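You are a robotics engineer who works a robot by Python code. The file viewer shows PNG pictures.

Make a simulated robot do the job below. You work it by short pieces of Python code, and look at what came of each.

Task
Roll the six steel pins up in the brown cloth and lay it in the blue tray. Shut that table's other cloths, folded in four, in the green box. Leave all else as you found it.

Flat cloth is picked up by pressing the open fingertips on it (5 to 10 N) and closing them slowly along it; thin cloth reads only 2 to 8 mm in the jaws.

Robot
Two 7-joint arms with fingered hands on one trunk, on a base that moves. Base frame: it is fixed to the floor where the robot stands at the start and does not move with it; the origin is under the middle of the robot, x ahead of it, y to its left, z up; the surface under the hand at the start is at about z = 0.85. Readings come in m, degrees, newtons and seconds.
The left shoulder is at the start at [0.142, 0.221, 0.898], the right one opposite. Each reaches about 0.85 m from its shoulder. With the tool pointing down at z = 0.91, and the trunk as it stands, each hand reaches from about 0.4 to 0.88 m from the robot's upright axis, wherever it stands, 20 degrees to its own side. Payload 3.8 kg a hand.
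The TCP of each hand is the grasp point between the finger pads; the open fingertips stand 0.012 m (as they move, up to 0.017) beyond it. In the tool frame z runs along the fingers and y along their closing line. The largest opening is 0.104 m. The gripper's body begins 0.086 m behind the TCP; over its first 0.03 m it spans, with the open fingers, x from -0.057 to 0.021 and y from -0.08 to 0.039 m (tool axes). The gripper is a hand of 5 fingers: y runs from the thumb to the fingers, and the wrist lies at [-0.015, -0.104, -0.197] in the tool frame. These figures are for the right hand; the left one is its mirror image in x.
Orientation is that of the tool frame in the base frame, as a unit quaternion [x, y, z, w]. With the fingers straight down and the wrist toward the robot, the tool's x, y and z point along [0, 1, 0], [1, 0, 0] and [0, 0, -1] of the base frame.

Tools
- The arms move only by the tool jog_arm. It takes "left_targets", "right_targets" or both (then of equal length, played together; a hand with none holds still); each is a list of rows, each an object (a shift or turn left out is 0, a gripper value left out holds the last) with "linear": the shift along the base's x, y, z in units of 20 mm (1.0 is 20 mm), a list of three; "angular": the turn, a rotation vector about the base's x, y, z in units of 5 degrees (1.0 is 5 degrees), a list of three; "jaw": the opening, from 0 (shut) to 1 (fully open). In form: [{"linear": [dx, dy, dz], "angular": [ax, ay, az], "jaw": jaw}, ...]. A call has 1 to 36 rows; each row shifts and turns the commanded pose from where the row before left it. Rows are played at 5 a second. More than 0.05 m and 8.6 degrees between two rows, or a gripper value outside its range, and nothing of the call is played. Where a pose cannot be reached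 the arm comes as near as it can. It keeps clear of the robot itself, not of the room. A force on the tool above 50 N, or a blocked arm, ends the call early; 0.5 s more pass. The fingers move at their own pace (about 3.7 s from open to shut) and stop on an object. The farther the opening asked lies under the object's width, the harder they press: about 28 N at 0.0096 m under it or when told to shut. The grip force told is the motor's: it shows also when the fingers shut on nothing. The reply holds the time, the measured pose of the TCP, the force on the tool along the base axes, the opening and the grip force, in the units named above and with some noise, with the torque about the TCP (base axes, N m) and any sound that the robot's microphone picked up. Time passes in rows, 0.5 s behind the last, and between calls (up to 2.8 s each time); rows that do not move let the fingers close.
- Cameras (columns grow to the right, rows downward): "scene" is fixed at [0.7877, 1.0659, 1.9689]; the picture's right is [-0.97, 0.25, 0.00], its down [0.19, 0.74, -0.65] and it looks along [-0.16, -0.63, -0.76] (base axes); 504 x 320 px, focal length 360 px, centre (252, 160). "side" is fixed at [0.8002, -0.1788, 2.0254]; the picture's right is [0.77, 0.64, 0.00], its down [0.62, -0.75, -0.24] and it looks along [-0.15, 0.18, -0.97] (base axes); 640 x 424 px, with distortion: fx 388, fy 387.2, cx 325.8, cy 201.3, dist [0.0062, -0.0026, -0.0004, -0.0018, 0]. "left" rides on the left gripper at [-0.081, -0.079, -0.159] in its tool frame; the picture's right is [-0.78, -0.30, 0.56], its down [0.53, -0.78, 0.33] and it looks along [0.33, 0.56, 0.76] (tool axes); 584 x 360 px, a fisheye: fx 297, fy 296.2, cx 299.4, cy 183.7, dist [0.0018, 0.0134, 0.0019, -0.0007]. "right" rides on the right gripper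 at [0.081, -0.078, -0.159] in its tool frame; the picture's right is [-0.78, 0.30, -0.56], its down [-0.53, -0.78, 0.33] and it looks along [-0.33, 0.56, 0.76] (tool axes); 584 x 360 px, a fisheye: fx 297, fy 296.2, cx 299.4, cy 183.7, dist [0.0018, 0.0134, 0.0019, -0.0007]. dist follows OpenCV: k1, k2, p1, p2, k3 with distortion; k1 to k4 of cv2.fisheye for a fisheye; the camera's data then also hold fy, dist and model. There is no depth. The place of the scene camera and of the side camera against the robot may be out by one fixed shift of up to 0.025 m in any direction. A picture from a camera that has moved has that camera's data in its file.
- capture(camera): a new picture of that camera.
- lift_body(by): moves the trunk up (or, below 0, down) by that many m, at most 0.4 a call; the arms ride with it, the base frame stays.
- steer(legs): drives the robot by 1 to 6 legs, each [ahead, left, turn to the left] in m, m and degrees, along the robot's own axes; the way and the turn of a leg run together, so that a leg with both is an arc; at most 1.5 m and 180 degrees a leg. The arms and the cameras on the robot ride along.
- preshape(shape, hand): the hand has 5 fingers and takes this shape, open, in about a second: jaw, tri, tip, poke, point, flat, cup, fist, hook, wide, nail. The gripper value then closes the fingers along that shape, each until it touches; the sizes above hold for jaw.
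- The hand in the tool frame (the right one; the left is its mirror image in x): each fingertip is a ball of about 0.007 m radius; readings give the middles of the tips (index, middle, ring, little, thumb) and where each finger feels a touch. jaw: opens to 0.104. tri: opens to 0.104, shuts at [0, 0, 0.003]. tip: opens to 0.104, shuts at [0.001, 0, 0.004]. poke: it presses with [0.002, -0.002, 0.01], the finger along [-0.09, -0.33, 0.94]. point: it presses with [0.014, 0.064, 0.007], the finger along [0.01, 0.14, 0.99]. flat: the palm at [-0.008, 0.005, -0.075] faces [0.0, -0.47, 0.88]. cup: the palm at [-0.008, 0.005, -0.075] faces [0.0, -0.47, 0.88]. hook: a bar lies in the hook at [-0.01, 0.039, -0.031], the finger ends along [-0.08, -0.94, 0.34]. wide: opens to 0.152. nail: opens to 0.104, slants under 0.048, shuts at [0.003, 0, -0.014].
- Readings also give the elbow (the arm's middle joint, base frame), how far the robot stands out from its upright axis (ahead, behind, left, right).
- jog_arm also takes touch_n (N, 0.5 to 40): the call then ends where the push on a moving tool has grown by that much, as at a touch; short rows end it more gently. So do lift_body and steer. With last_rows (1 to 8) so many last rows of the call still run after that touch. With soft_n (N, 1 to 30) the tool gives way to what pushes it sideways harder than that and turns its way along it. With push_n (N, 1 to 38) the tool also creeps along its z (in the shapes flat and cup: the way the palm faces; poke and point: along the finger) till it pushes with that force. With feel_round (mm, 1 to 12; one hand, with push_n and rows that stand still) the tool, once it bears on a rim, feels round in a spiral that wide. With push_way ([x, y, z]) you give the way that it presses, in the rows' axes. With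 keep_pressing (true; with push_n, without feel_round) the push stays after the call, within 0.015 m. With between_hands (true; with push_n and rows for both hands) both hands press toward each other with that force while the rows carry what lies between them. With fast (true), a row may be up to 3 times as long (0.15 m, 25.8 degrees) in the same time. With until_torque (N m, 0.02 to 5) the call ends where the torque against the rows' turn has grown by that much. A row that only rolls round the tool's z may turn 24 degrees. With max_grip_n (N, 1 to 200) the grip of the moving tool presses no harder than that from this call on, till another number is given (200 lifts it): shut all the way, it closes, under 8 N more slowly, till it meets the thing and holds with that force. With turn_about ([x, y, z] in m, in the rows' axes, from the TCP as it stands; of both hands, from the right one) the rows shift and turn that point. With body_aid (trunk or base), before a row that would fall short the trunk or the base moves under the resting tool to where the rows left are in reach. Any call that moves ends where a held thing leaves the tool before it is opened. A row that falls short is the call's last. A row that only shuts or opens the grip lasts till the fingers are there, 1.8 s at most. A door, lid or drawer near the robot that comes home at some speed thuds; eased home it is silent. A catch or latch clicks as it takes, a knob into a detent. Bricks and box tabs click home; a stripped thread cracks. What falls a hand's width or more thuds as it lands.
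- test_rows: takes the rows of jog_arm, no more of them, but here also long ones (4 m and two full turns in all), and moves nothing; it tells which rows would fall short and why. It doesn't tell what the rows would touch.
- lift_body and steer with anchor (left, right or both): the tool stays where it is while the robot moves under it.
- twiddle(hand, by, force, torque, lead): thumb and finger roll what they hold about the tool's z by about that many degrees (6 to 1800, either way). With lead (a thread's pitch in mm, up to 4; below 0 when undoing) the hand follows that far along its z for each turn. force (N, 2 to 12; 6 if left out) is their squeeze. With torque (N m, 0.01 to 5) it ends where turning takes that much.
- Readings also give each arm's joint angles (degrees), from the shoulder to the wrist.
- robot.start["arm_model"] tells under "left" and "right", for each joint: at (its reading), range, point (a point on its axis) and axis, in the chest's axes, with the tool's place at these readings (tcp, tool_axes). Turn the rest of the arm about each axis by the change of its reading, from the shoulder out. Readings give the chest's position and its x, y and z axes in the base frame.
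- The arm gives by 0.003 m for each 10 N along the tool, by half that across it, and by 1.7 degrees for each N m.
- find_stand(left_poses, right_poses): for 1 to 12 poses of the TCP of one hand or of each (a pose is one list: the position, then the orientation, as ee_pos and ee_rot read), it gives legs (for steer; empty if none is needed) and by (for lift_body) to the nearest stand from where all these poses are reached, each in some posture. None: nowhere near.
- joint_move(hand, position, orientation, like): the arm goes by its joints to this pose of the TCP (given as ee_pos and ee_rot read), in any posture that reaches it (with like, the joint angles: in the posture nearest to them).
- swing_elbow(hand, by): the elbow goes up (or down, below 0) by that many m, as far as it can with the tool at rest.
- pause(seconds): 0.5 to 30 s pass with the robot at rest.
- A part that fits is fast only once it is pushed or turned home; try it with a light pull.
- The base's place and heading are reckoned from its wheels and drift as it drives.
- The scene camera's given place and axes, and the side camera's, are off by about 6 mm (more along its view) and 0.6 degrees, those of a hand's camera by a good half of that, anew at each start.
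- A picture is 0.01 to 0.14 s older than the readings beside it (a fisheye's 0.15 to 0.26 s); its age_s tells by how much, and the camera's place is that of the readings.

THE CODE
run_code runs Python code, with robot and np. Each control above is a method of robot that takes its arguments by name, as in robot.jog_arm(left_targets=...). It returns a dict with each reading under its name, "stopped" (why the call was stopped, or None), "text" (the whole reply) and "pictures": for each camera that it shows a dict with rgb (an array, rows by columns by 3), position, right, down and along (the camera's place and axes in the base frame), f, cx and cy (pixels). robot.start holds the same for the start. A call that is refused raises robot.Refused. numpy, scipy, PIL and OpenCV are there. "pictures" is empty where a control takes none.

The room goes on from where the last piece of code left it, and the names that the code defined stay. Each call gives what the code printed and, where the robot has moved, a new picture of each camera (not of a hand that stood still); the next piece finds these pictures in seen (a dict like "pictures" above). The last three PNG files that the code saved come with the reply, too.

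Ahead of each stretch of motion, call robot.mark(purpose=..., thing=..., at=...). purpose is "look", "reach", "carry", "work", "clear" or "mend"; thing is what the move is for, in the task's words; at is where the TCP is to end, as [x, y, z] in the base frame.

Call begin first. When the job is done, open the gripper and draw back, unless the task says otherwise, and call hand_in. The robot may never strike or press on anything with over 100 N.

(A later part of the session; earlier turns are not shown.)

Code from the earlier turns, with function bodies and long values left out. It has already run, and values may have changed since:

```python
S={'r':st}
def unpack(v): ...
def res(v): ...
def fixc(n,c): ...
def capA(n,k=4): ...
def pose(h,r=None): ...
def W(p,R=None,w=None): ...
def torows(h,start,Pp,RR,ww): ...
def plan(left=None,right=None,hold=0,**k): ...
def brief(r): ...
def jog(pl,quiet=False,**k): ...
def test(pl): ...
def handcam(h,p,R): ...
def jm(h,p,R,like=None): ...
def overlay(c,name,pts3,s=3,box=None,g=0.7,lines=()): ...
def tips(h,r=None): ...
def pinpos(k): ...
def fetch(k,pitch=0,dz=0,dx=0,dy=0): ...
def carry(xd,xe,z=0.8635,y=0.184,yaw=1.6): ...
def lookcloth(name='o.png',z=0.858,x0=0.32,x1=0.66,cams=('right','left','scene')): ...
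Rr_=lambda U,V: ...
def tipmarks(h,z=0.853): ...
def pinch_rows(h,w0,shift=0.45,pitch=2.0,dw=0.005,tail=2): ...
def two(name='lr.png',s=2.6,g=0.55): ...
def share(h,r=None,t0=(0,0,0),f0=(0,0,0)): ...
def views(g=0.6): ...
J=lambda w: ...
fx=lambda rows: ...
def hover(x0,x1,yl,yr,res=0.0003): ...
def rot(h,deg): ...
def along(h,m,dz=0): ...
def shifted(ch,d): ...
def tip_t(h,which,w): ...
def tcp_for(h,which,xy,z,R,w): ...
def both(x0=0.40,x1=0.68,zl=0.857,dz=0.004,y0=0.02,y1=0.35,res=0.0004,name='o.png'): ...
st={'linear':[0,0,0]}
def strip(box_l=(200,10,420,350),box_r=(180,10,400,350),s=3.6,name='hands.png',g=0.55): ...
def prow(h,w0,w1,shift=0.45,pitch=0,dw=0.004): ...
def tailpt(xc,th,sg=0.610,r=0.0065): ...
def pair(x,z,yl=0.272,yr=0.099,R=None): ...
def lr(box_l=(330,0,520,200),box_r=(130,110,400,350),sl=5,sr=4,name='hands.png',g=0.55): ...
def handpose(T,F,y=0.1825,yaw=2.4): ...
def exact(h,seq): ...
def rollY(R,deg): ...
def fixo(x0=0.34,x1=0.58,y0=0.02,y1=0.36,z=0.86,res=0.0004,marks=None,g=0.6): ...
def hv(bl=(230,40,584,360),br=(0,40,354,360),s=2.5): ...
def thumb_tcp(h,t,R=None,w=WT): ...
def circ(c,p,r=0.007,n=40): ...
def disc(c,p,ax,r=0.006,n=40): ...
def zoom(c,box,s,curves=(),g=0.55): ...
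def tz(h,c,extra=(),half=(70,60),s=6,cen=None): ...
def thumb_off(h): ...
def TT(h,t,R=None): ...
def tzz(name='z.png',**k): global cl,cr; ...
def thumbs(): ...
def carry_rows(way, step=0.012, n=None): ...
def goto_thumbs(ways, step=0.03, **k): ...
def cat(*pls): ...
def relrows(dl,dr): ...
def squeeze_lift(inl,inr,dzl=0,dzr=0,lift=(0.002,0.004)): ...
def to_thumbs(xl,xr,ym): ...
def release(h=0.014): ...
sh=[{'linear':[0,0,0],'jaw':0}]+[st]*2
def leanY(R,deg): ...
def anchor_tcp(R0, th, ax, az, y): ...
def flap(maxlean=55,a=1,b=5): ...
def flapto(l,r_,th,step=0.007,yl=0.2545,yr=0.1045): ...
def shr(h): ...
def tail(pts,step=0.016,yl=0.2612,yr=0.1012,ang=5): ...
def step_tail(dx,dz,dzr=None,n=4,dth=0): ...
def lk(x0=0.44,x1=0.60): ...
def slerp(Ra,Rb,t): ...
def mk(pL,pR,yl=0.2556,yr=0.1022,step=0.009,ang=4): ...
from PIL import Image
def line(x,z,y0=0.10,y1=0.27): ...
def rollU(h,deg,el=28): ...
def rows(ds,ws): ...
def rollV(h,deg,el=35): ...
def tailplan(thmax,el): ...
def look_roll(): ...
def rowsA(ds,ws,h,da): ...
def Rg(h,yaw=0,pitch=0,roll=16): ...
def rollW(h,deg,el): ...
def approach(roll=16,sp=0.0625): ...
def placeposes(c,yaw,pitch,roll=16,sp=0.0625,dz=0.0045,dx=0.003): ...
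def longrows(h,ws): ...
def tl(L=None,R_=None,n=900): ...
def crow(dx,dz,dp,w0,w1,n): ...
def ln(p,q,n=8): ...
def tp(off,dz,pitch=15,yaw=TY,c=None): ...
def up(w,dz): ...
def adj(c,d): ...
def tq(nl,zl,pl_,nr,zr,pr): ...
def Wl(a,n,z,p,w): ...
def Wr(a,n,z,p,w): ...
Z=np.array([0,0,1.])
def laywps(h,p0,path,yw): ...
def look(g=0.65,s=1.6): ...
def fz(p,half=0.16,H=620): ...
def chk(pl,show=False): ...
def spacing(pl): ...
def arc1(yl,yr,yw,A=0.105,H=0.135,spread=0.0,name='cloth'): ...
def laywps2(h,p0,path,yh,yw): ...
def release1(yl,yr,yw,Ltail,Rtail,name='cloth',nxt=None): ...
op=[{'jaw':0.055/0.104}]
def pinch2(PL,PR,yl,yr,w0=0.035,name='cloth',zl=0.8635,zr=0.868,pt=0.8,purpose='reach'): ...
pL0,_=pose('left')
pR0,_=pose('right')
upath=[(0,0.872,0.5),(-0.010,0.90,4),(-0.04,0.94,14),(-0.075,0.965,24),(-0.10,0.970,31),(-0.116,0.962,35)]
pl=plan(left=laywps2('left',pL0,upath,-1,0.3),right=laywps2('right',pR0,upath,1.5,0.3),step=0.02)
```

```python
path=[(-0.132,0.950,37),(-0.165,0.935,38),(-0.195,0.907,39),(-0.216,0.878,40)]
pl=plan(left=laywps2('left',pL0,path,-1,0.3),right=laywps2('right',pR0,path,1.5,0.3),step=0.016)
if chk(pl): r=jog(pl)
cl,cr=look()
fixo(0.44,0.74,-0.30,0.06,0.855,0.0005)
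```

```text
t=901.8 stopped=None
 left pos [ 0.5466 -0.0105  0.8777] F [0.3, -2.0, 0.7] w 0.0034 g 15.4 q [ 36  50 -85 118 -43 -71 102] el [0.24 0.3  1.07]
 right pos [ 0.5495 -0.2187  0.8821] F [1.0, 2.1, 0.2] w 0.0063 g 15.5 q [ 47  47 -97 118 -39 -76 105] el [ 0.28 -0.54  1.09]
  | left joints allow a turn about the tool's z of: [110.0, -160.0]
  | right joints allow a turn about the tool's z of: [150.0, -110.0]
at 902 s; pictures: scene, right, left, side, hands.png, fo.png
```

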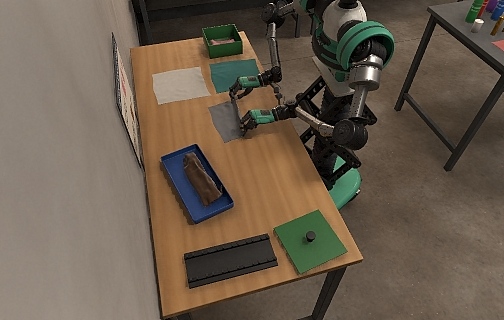

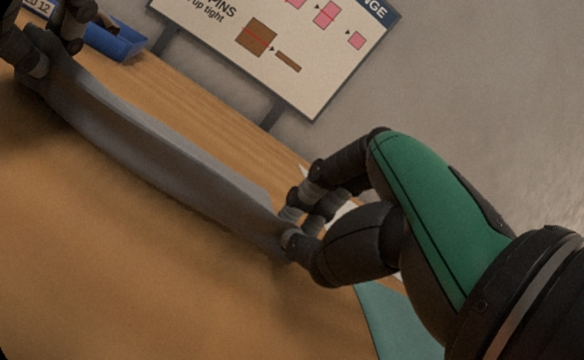

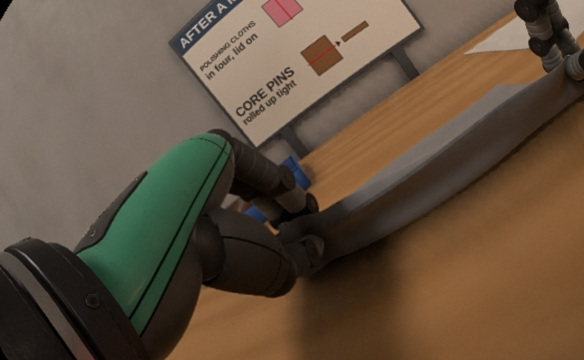

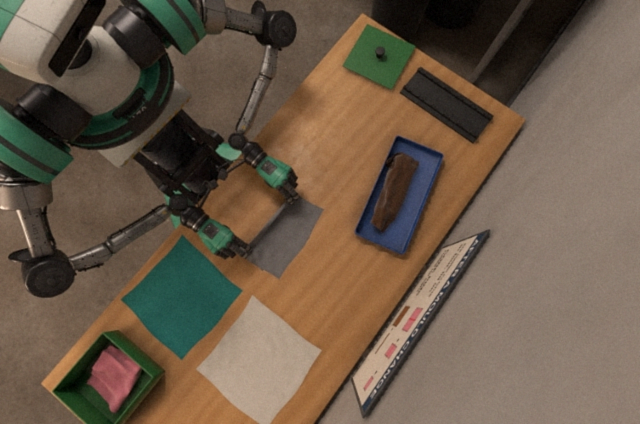

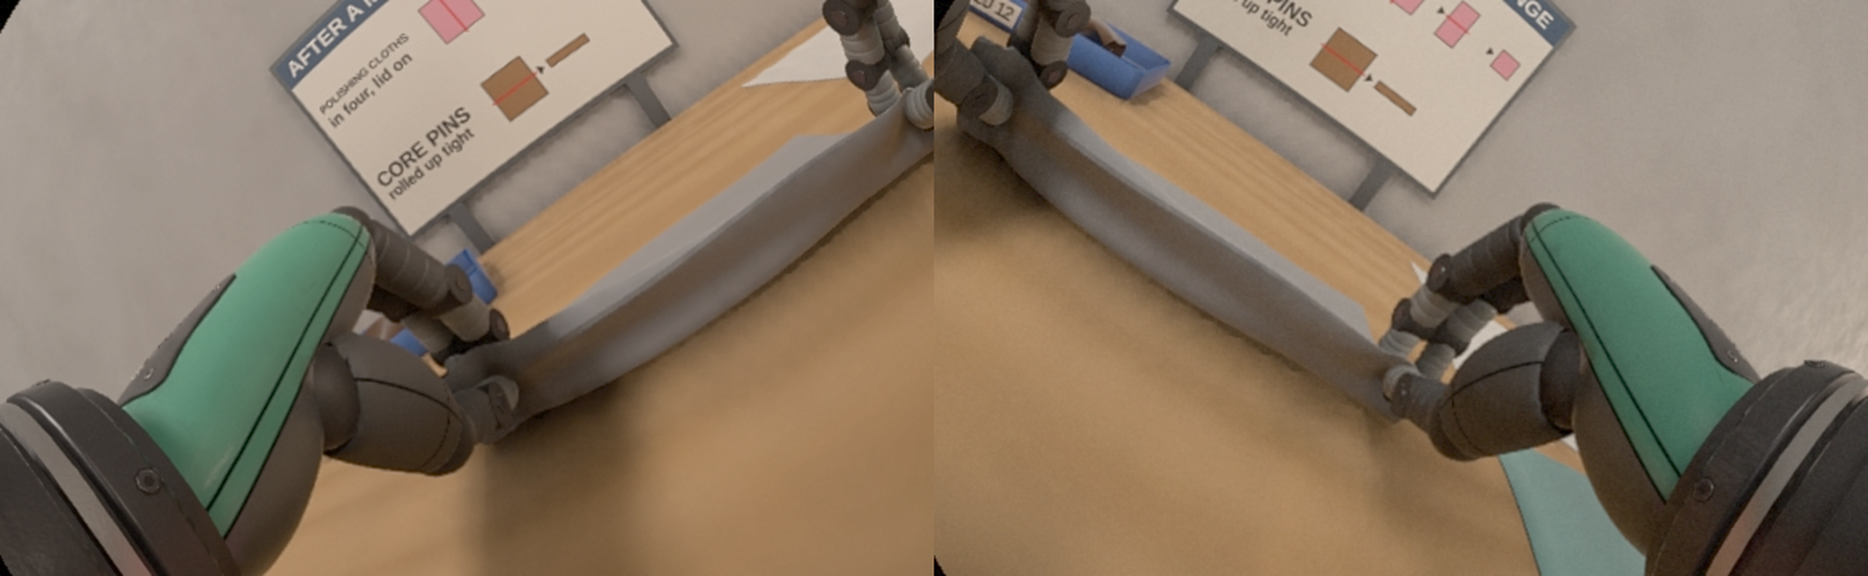

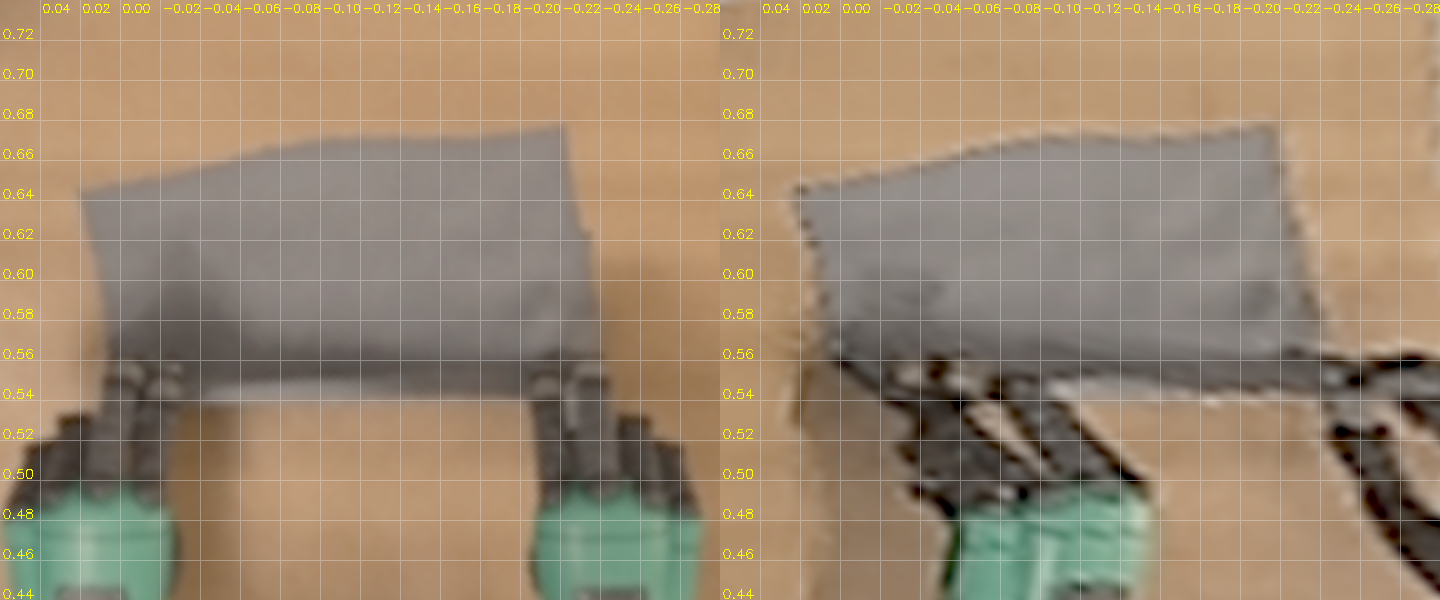

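```python
def release1(yl,yr,yw,Ltail,Rtail,name='cloth',nxt=None,back=0.019,pt=34):
    pL,_=pose('left'); pR,_=pose('right')
    u=np.array([np.cos(np.radians(yw)),np.sin(np.radians(yw)),0])
    robot.mark(purpose='clear',thing=name,at=list(pR-u*back+Z*0.026))
    op=[{'jaw':0.03/0.104}]
    jog(dict(left_targets=op,right_targets=op),quiet=True)
    Lw=[W(pL-u*back,Rg('left',yl,pt,0),0.03),W(pL-u*back+Z*0.028,Rg('left',yl,24,0),0.035)]+Ltail
    Rw=[W(pR-u*back,Rg('right',yr,pt,0),0.03),W(pR-u*back+Z*0.028,Rg('right',yr,24,0),0.035)]+Rtail
    pl=plan(left=Lw,right=Rw,step=0.025)
    if chk(pl):
        if nxt: robot.mark(**nxt)
        return jog(pl)
    return None
r=release1(-1,1.5,0.3,[W([0.55,0.02,0.93],Rg('left',-6,10,0),0.035),W([0.63,0.08,0.955],Rg('left',-22,2,0),0.035)],
           [W([0.57,-0.18,0.92],Rg('right',32,10,0),0.06),W([0.598,-0.105,0.905],Rg('right',97,1.0,0),0.08)],name='grey cloth',
           nxt=dict(purpose='reach',thing='grey cloth',at=[0.598,-0.105,0.868]),back=0.034,pt=36)
cl,cr=look()
fixo(0.44,0.74,-0.30,0.06,0.855,0.0005)
both(0.48,0.72,0.853,0.005,-0.28,0.06,0.0005)
```

```text
t=907.3 stopped=None
 left pos [0.6299 0.0795 0.9556] F [0.3, -0.4, -0.1] w 0.0347 g 0.1 q [ 64  60 -72 106  57 -51  28] el [0.27 0.34 1.17]
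 right pos [ 0.5976 -0.1057  0.9049] F [0.8, 0.0, 0.0] w 0.0800 g 0.1 q [ 79  24 -94  71 115 -55 -63] el [ 0.4  -0.43  1.18]
  | left joints allow a turn about the tool's z of: [170.0, -160.0]
  | right joints allow a turn about the tool's z of: [30.0, -50.0]
at 907 s; pictures: scene, right, left, side, hands.png, fo.png, o.png
```

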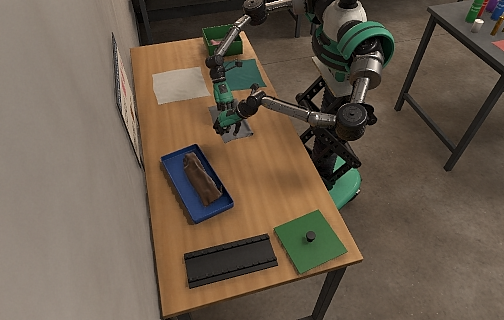

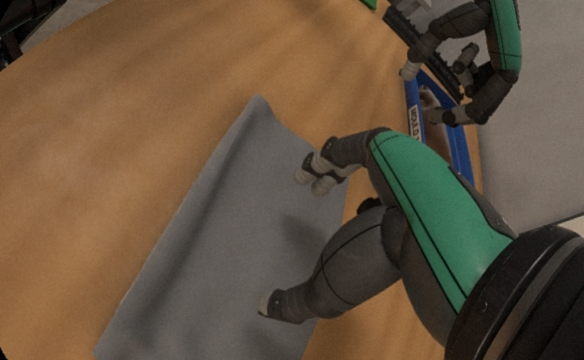

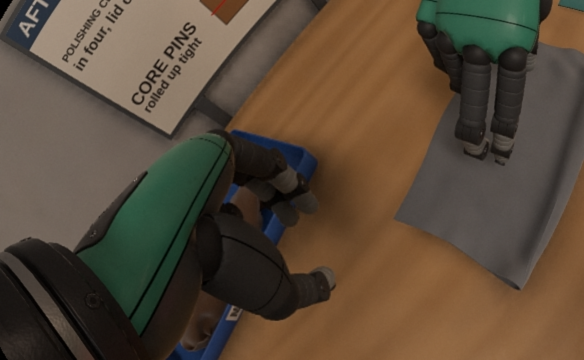

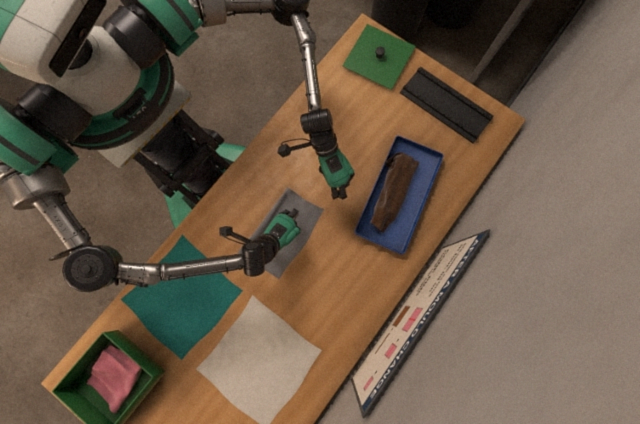

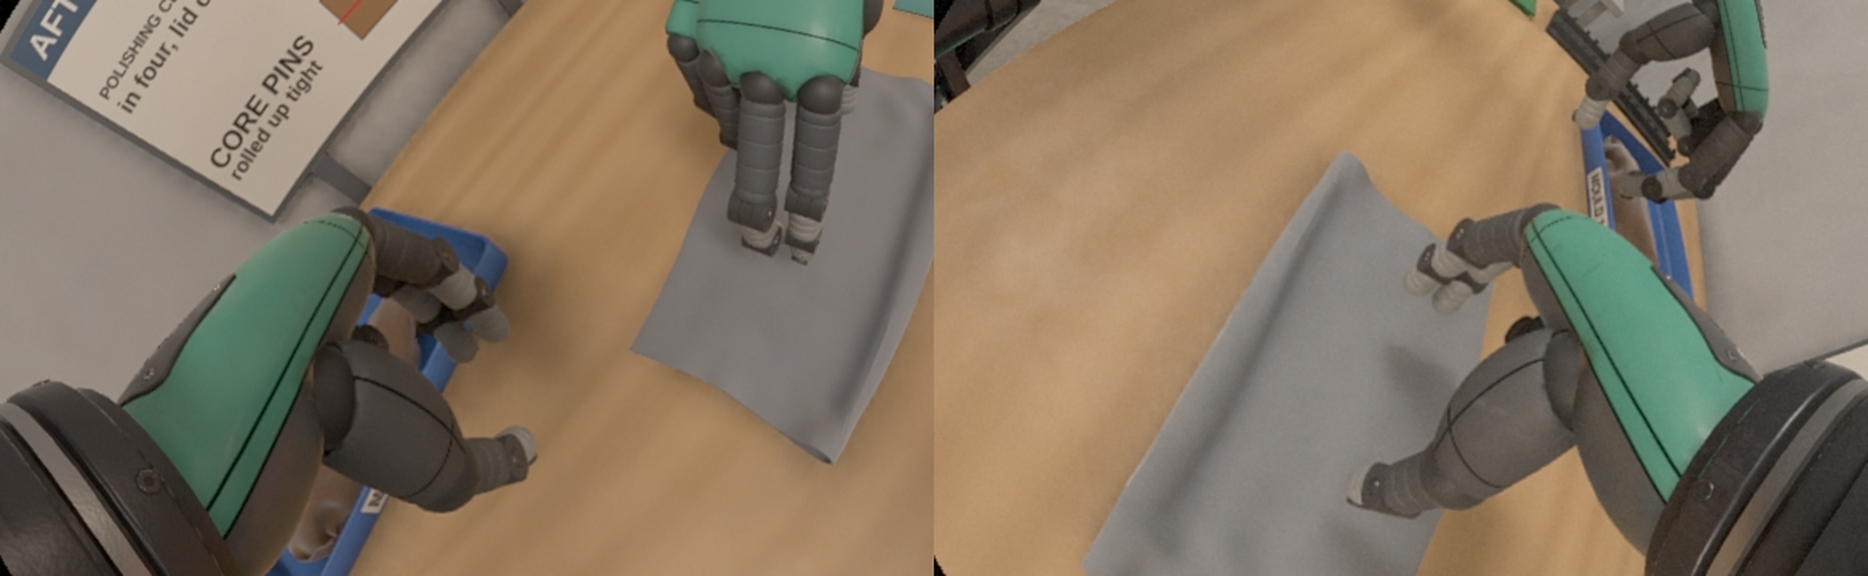

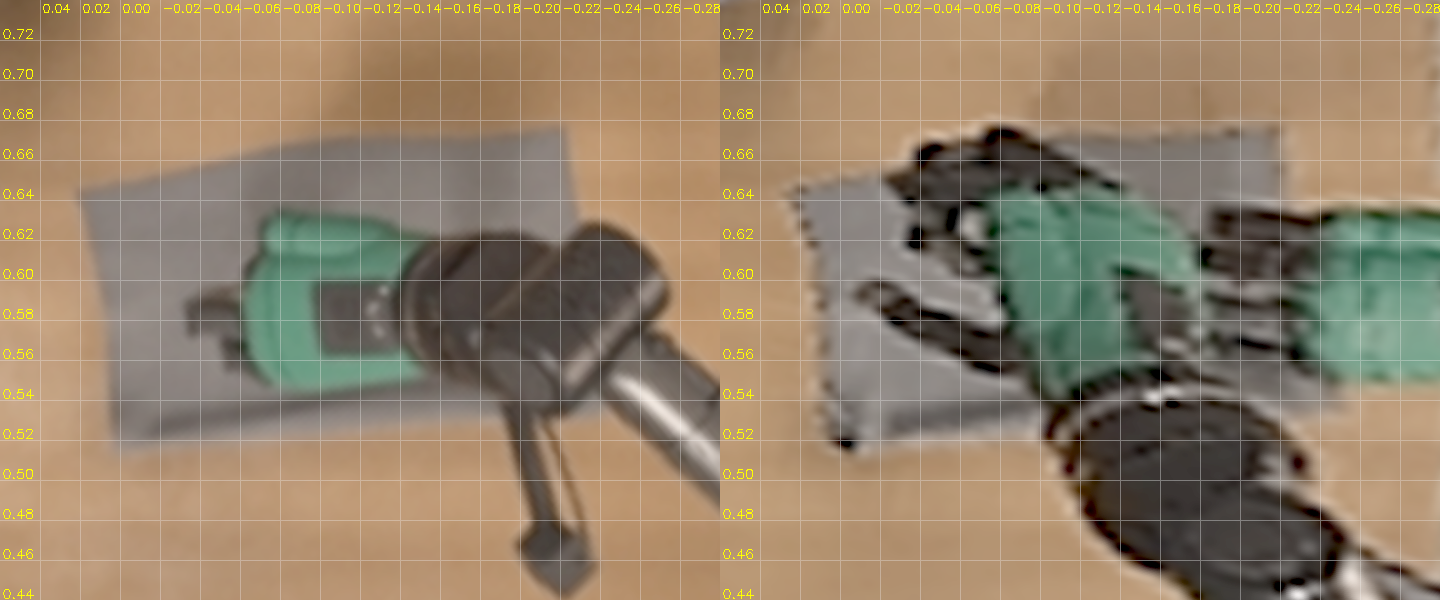

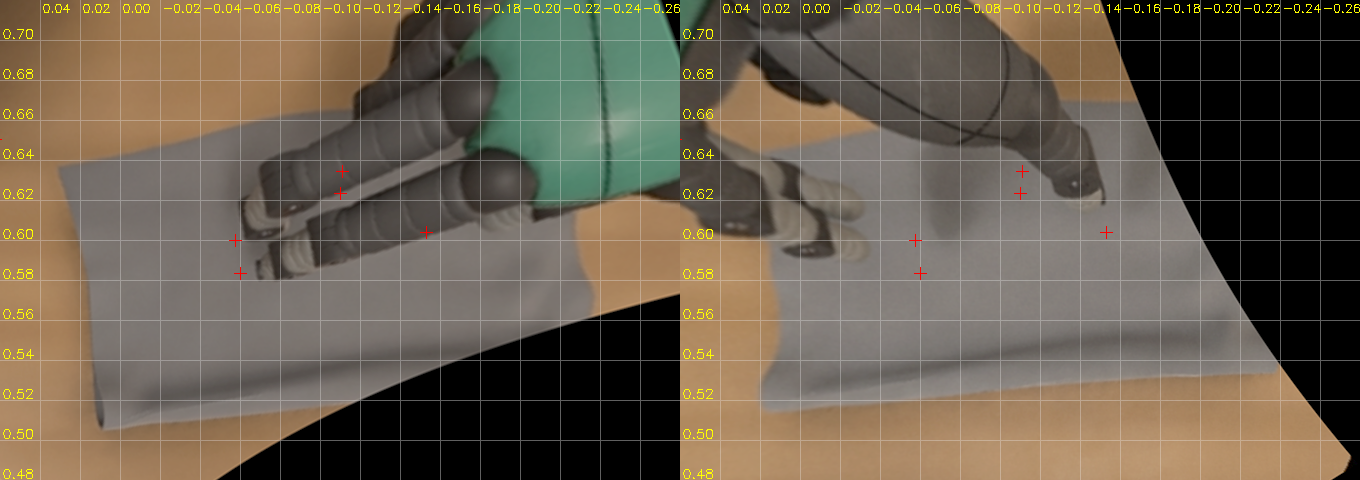

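```python
def gather(P,yh,name,w0=0.08,z0=0.8705):
    pl=plan(right=[W([P[0],P[1],z0+0.014],Rg('right',yh,1.0,0),w0),W([P[0],P[1],z0],Rg('right',yh,1.0,0),w0)])
    if not chk(pl): return None
    r=jog(pl,quiet=True)
    r=jog(dict(right_targets=[st]*3),push_n=9)
    robot.mark(purpose='work',thing=name,at=[P[0],P[1],0.866])
    r=jog(dict(right_targets=prow('right',w0,0.024,shift=0,pitch=0)),push_n=9)
    r=jog(dict(right_targets=sh),push_n=5,max_grip_n=15)
    return r
r=gather((0.594,-0.105),96.5,'grey cloth')
cl,cr=look()
fixo(0.44,0.74,-0.30,0.06,0.855,0.0005)
```

```text
t=909.5 stopped=None
 left pos [0.6293 0.0798 0.9554] F [0.2, -0.1, 0.4] w 0.0347 g 0.0 q [ 64  60 -72 106  57 -51  28] el [0.27 0.34 1.17]
 right pos [ 0.5945 -0.1035  0.8657] F [-0.6, -0.2, 9.5] w 0.0798 g 0.1 q [ 74  22 -94  68 113 -52 -65] el [ 0.39 -0.42  1.16]
  | left_mean force: [0.29, -0.3, 0.12]
  | right_mean force: [0.17, -0.3, 5.16]
  | right joints allow a turn about the tool's z of: [30.0, -40.0]
t=915.7 stopped=None
 left pos [0.6284 0.0806 0.9556] F [0.2, -0.3, 0.2] w 0.0347 g 0.1 q [ 64  60 -72 106  57 -51  28] el [0.27 0.34 1.17]
 right pos [ 0.5949 -0.1026  0.8668] F [0.5, 2.0, 12.4] w 0.0217 g 0.1 q [ 74  22 -93  68 113 -53 -65] el [ 0.39 -0.42  1.16]
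  | left_mean force: [0.33, -0.23, 0.2]
  | right_mean force: [0.62, 0.63, 8.59]
  | right joints allow a turn about the tool's z of: [30.0, -40.0]
t=918.0 stopped=None
 left pos [0.6293 0.08   0.9554] F [0.3, 0.1, -0.2] w 0.0347 g 0.0 q [ 64  60 -72 106  57 -51  28] el [0.27 0.34 1.17]
 right pos [ 0.5944 -0.1041  0.8673] F [0.1, -0.6, 4.2] w 0.0000 g 15.2 q [ 74  22 -93  68 113 -53 -65] el [ 0.39 -0.43  1.16]
  | left_mean force: [0.31, -0.08, 0.02]
  | right_mean force: [0.27, -0.62, 4.38]
  | right joints allow a turn about the tool's z of: [30.0, -40.0]
at 918 s; pictures: scene, right, side, hands.png, fo.png
```

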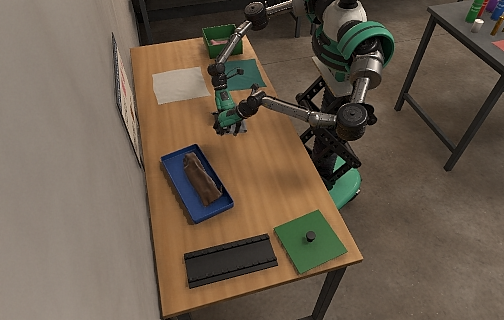

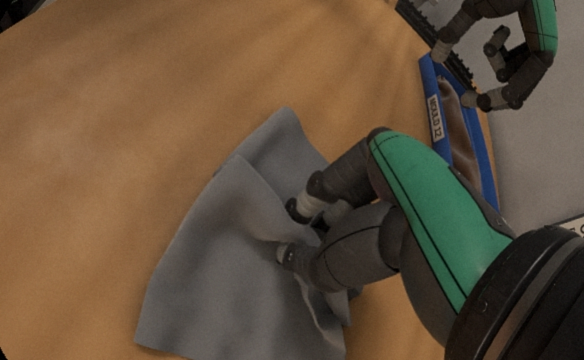

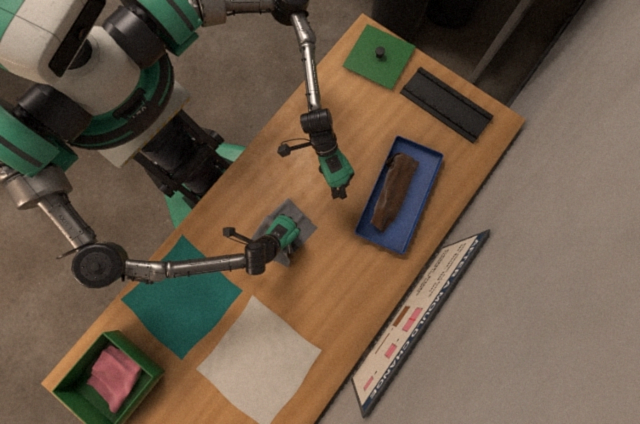

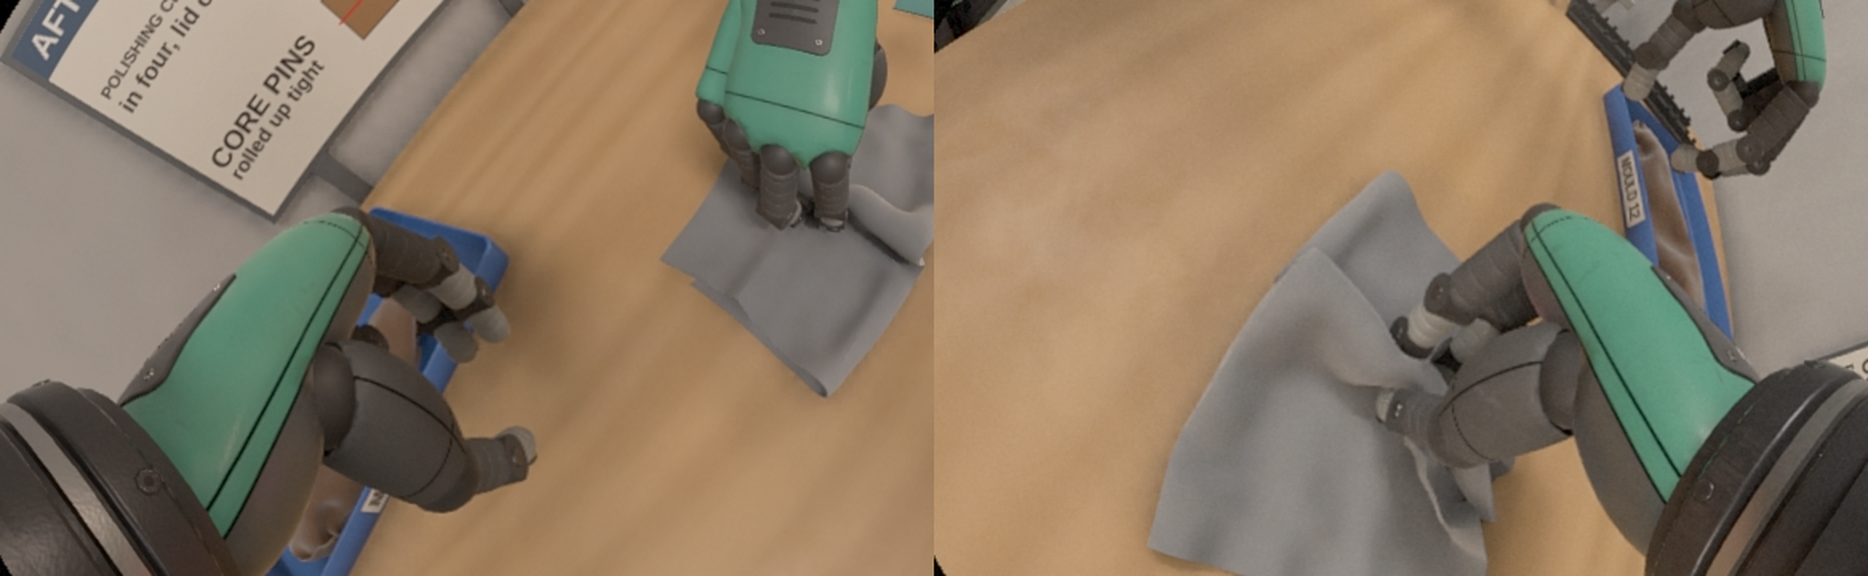

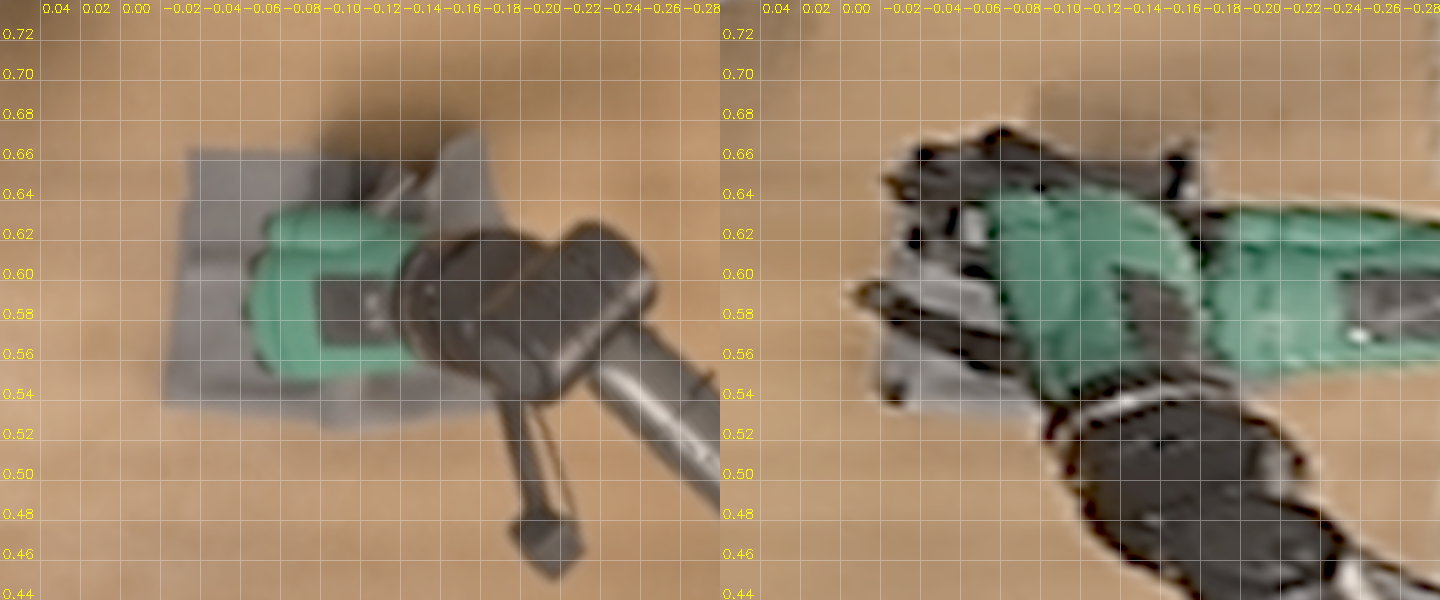

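```python
print(S['r']['text'])
cr=capA('right',4); cl=capA('left',4)
Image.fromarray(np.hstack([zoom(cr,(130,90,390,360),3.3),zoom(cl,(400,60,584,260),3.3*270/200)[:891]])).save('a.png')
```

```text
time: 918.0
left_ee_pos: [0.6293, 0.08, 0.9554]
left_ee_rot: [0.827, 0.561, 0.012, 0.015]
left_force: [0.3, 0.1, -0.2]
left_mean force: [0.31, -0.08, 0.02]
left_ft_torque: [-0.01, 0.03, -0.01]
left_width: 0.0347
left_grasp_force: 0.0
left_shape: tri
left_fingertips: [[-0.0083, 0.0251, 0.0045], [0.01, 0.0251, 0.0041], [0.025, -0.0069, -0.0557], [0.0364, -0.0078, -0.0618], [0.0, -0.0263, 0.0025]]
left_joint angles: [63.8, 60.4, -71.5, 105.8, 57.1, -51.2, 28.2]
left_elbow: [0.274, 0.3389, 1.174]
right_ee_pos: [0.5944, -0.1041, 0.8673]
right_ee_rot: [-0.06, 0.998, 0.007, 0.0]
right_force: [0.1, -0.6, 4.2]
right_mean force: [0.27, -0.62, 4.38]
right_ft_torque: [-0.08, 0.13, 0.04]
right_width: 0.0
right_grasp_force: 15.2
right_shape: tri
right_fingertips: [[0.0079, 0.0032, 0.0039], [-0.0124, 0.0005, 0.0037], [-0.0251, -0.0074, -0.0632], [-0.0361, -0.0064, -0.0684], [-0.0011, -0.0126, 0.0029]]
right_joint angles: [74.5, 22.0, -93.2, 67.9, 112.7, -52.8, -64.8]
right_elbow: [0.3911, -0.4251, 1.1569]
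right joints allow a turn about the tool's z of: [30.0, -40.0]
trunk travel left (down, up): [-0.321, 0.136]
robot x, y, heading: [0.0993, -0.1255, 0.2]
stands out: [0.6, 0.39, 0.53, 0.37]
chest position: [0.0832, -0.1231, 1.2492]
chest axes: [[0.9987, 0.0039, -0.0501], [-0.0039, 1.0, 0.0001], [0.0501, 0.0001, 0.9987]]
at 918 s; pictures: a.png
```

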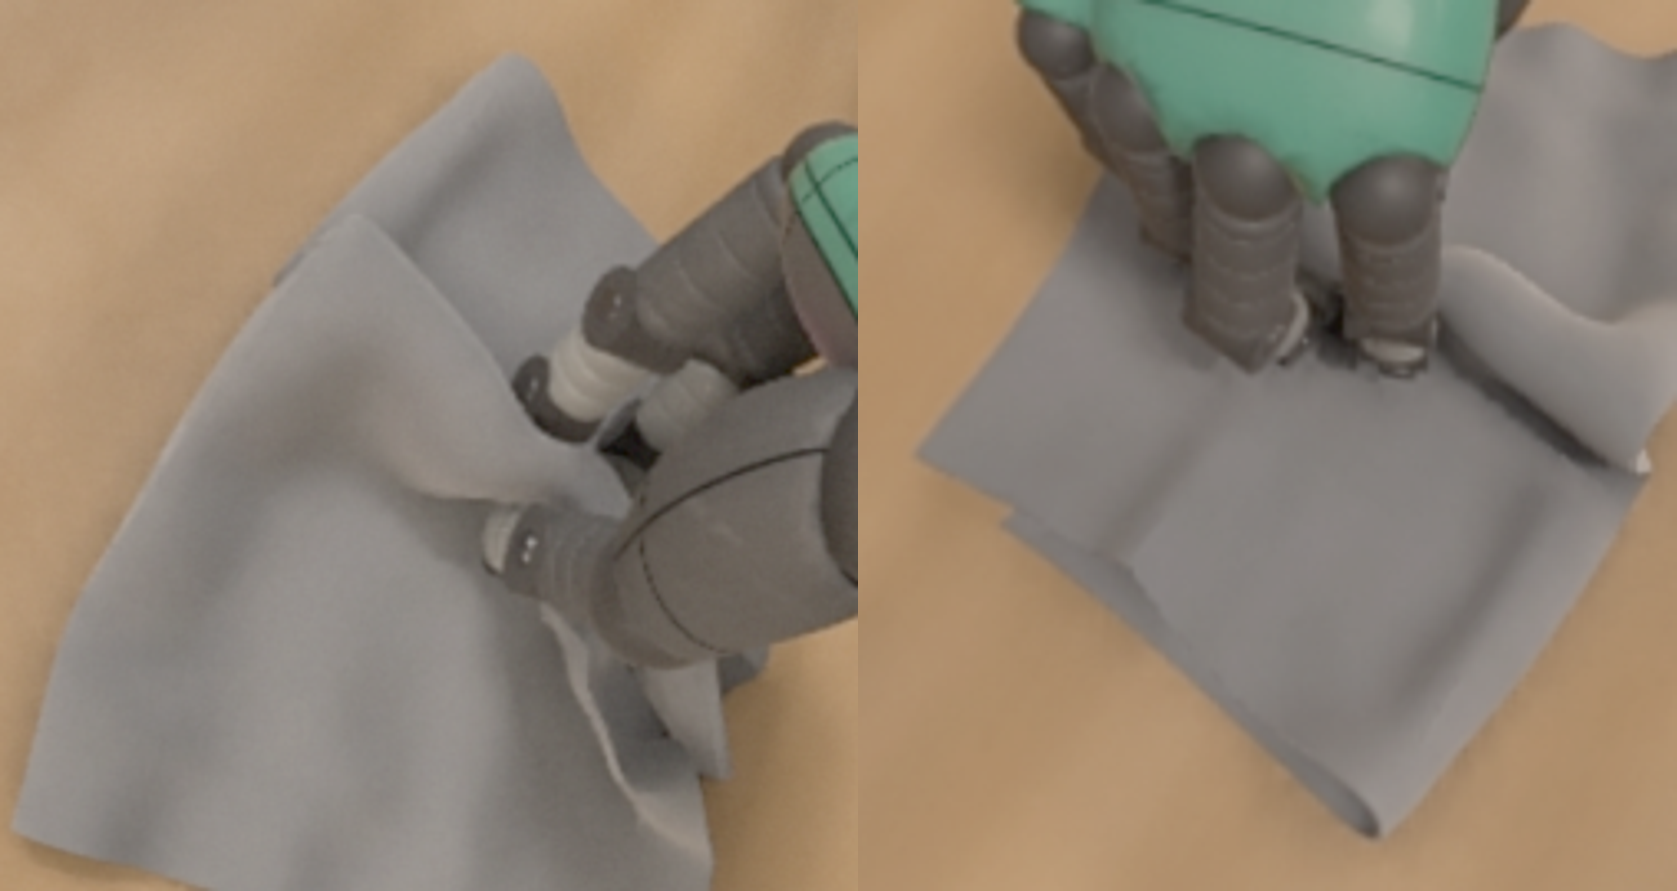

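```python
pR,_=pose('right')
pl=plan(right=[W(pR+Z*0.012,Rg('right',96.5,0.5,0)),W(pR+Z*0.048,Rg('right',96.5,0.5,0))],step=0.02)
r=jog(pl)
print(r['right_fingertips'])
cl,cr=look()
fz([0.6,-0.11,0.90],0.13)
```

```text
t=919.6 stopped=None
 left pos [0.6297 0.0801 0.9551] F [0.2, -0.1, 0.1] w 0.0347 g 0.1 q [ 64  60 -72 106  57 -51  28] el [0.27 0.34 1.17]
 right pos [ 0.5937 -0.1048  0.9124] F [0.6, 0.1, -0.2] w 0.0000 g 14.9 q [ 78  25 -92  74 112 -56 -59] el [ 0.39 -0.44  1.18]
  | right joints allow a turn about the tool's z of: [30.0, -60.0]
[[0.0076, 0.0039, 0.0036], [-0.009, 0.001, 0.0035], [-0.0258, -0.0037, -0.0652], [-0.0378, -0.0052, -0.0695], [0.0, -0.0128, 0.0029]]
at 920 s; pictures: scene, right, side, hands.png, fz.png
```

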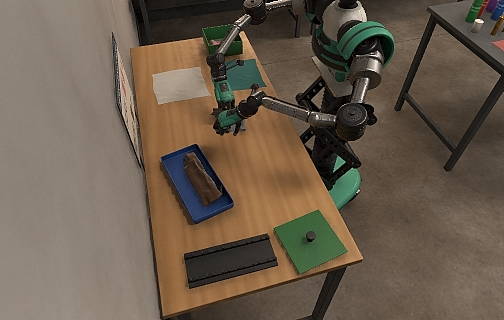

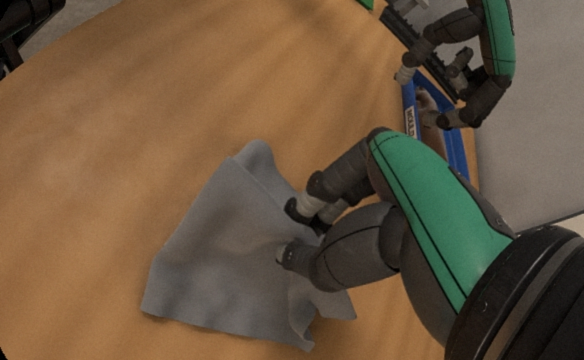

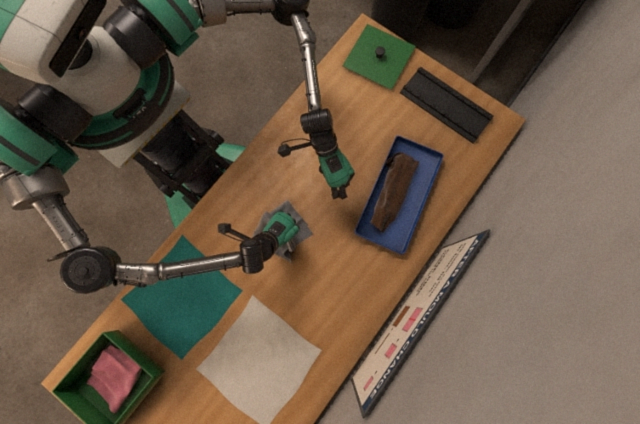

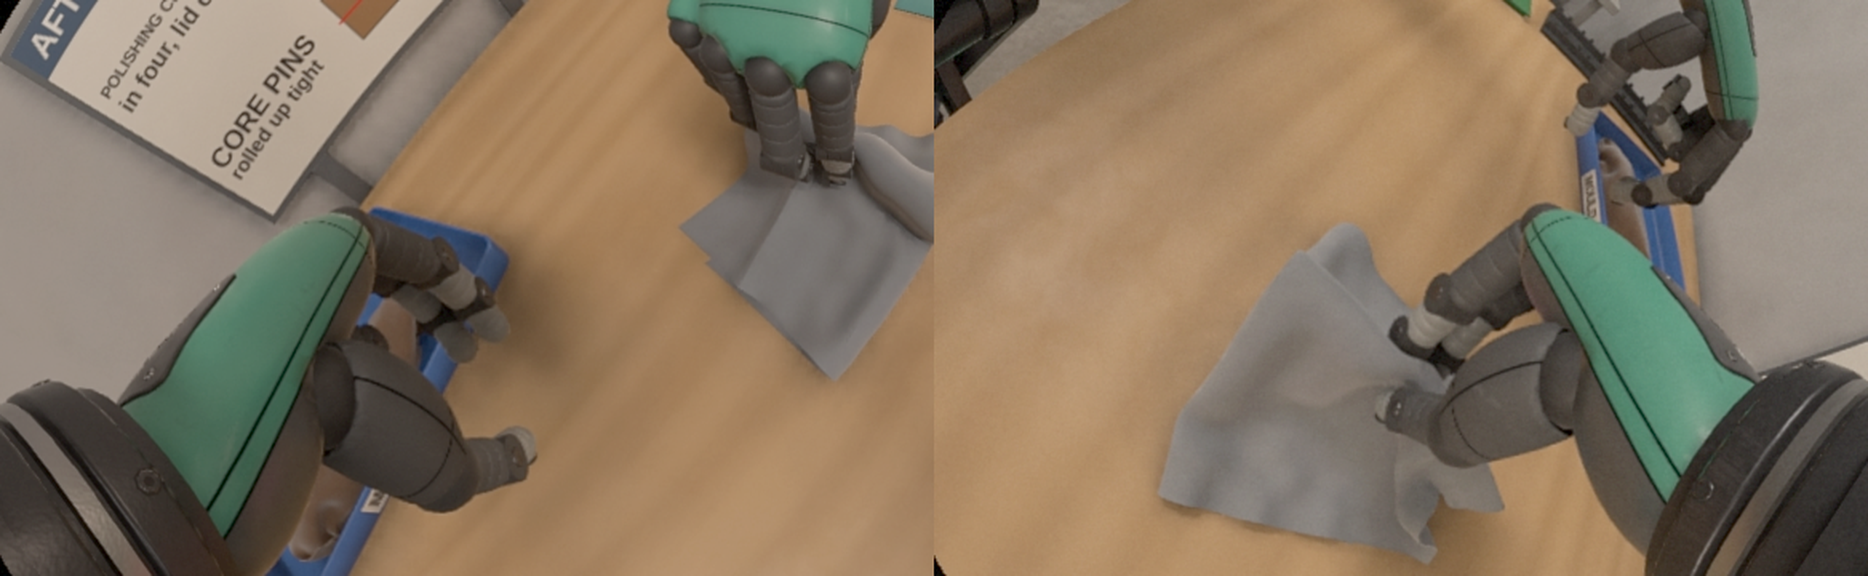

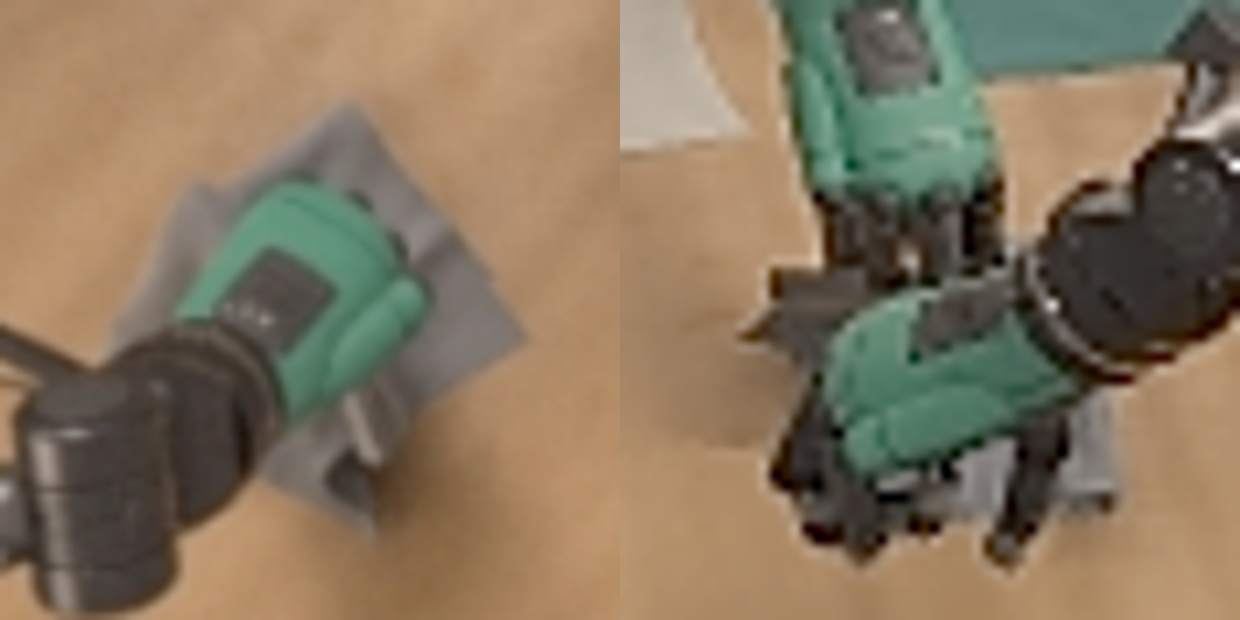

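```python
pl=plan(right=[W([0.594,-0.105,0.96],Rg('right',96.5,0.5,0))],step=0.02)
r=jog(pl)
cl,cr=look()
fz([0.6,-0.11,0.92],0.13)
Image.fromarray(np.hstack([zoom(cr,(130,90,390,360),3.3),zoom(cl,(400,20,584,220),3.3*270/200)[:891]])).save('a.png')
```

```text
t=920.8 stopped=None
 left pos [0.6296 0.0801 0.9549] F [0.5, -0.3, 0.3] w 0.0347 g 0.1 q [ 64  60 -72 106  57 -51  28] el [0.27 0.34 1.17]
 right pos [ 0.5946 -0.1048  0.9602] F [0.4, 0.3, -0.2] w 0.0000 g 14.8 q [ 83  26 -91  77 113 -58 -56] el [ 0.4  -0.45  1.2 ]
  | right joints allow a turn about the tool's z of: [220.0, -60.0]
at 922 s; pictures: scene, right, side, hands.png, fz.png, a.png
```

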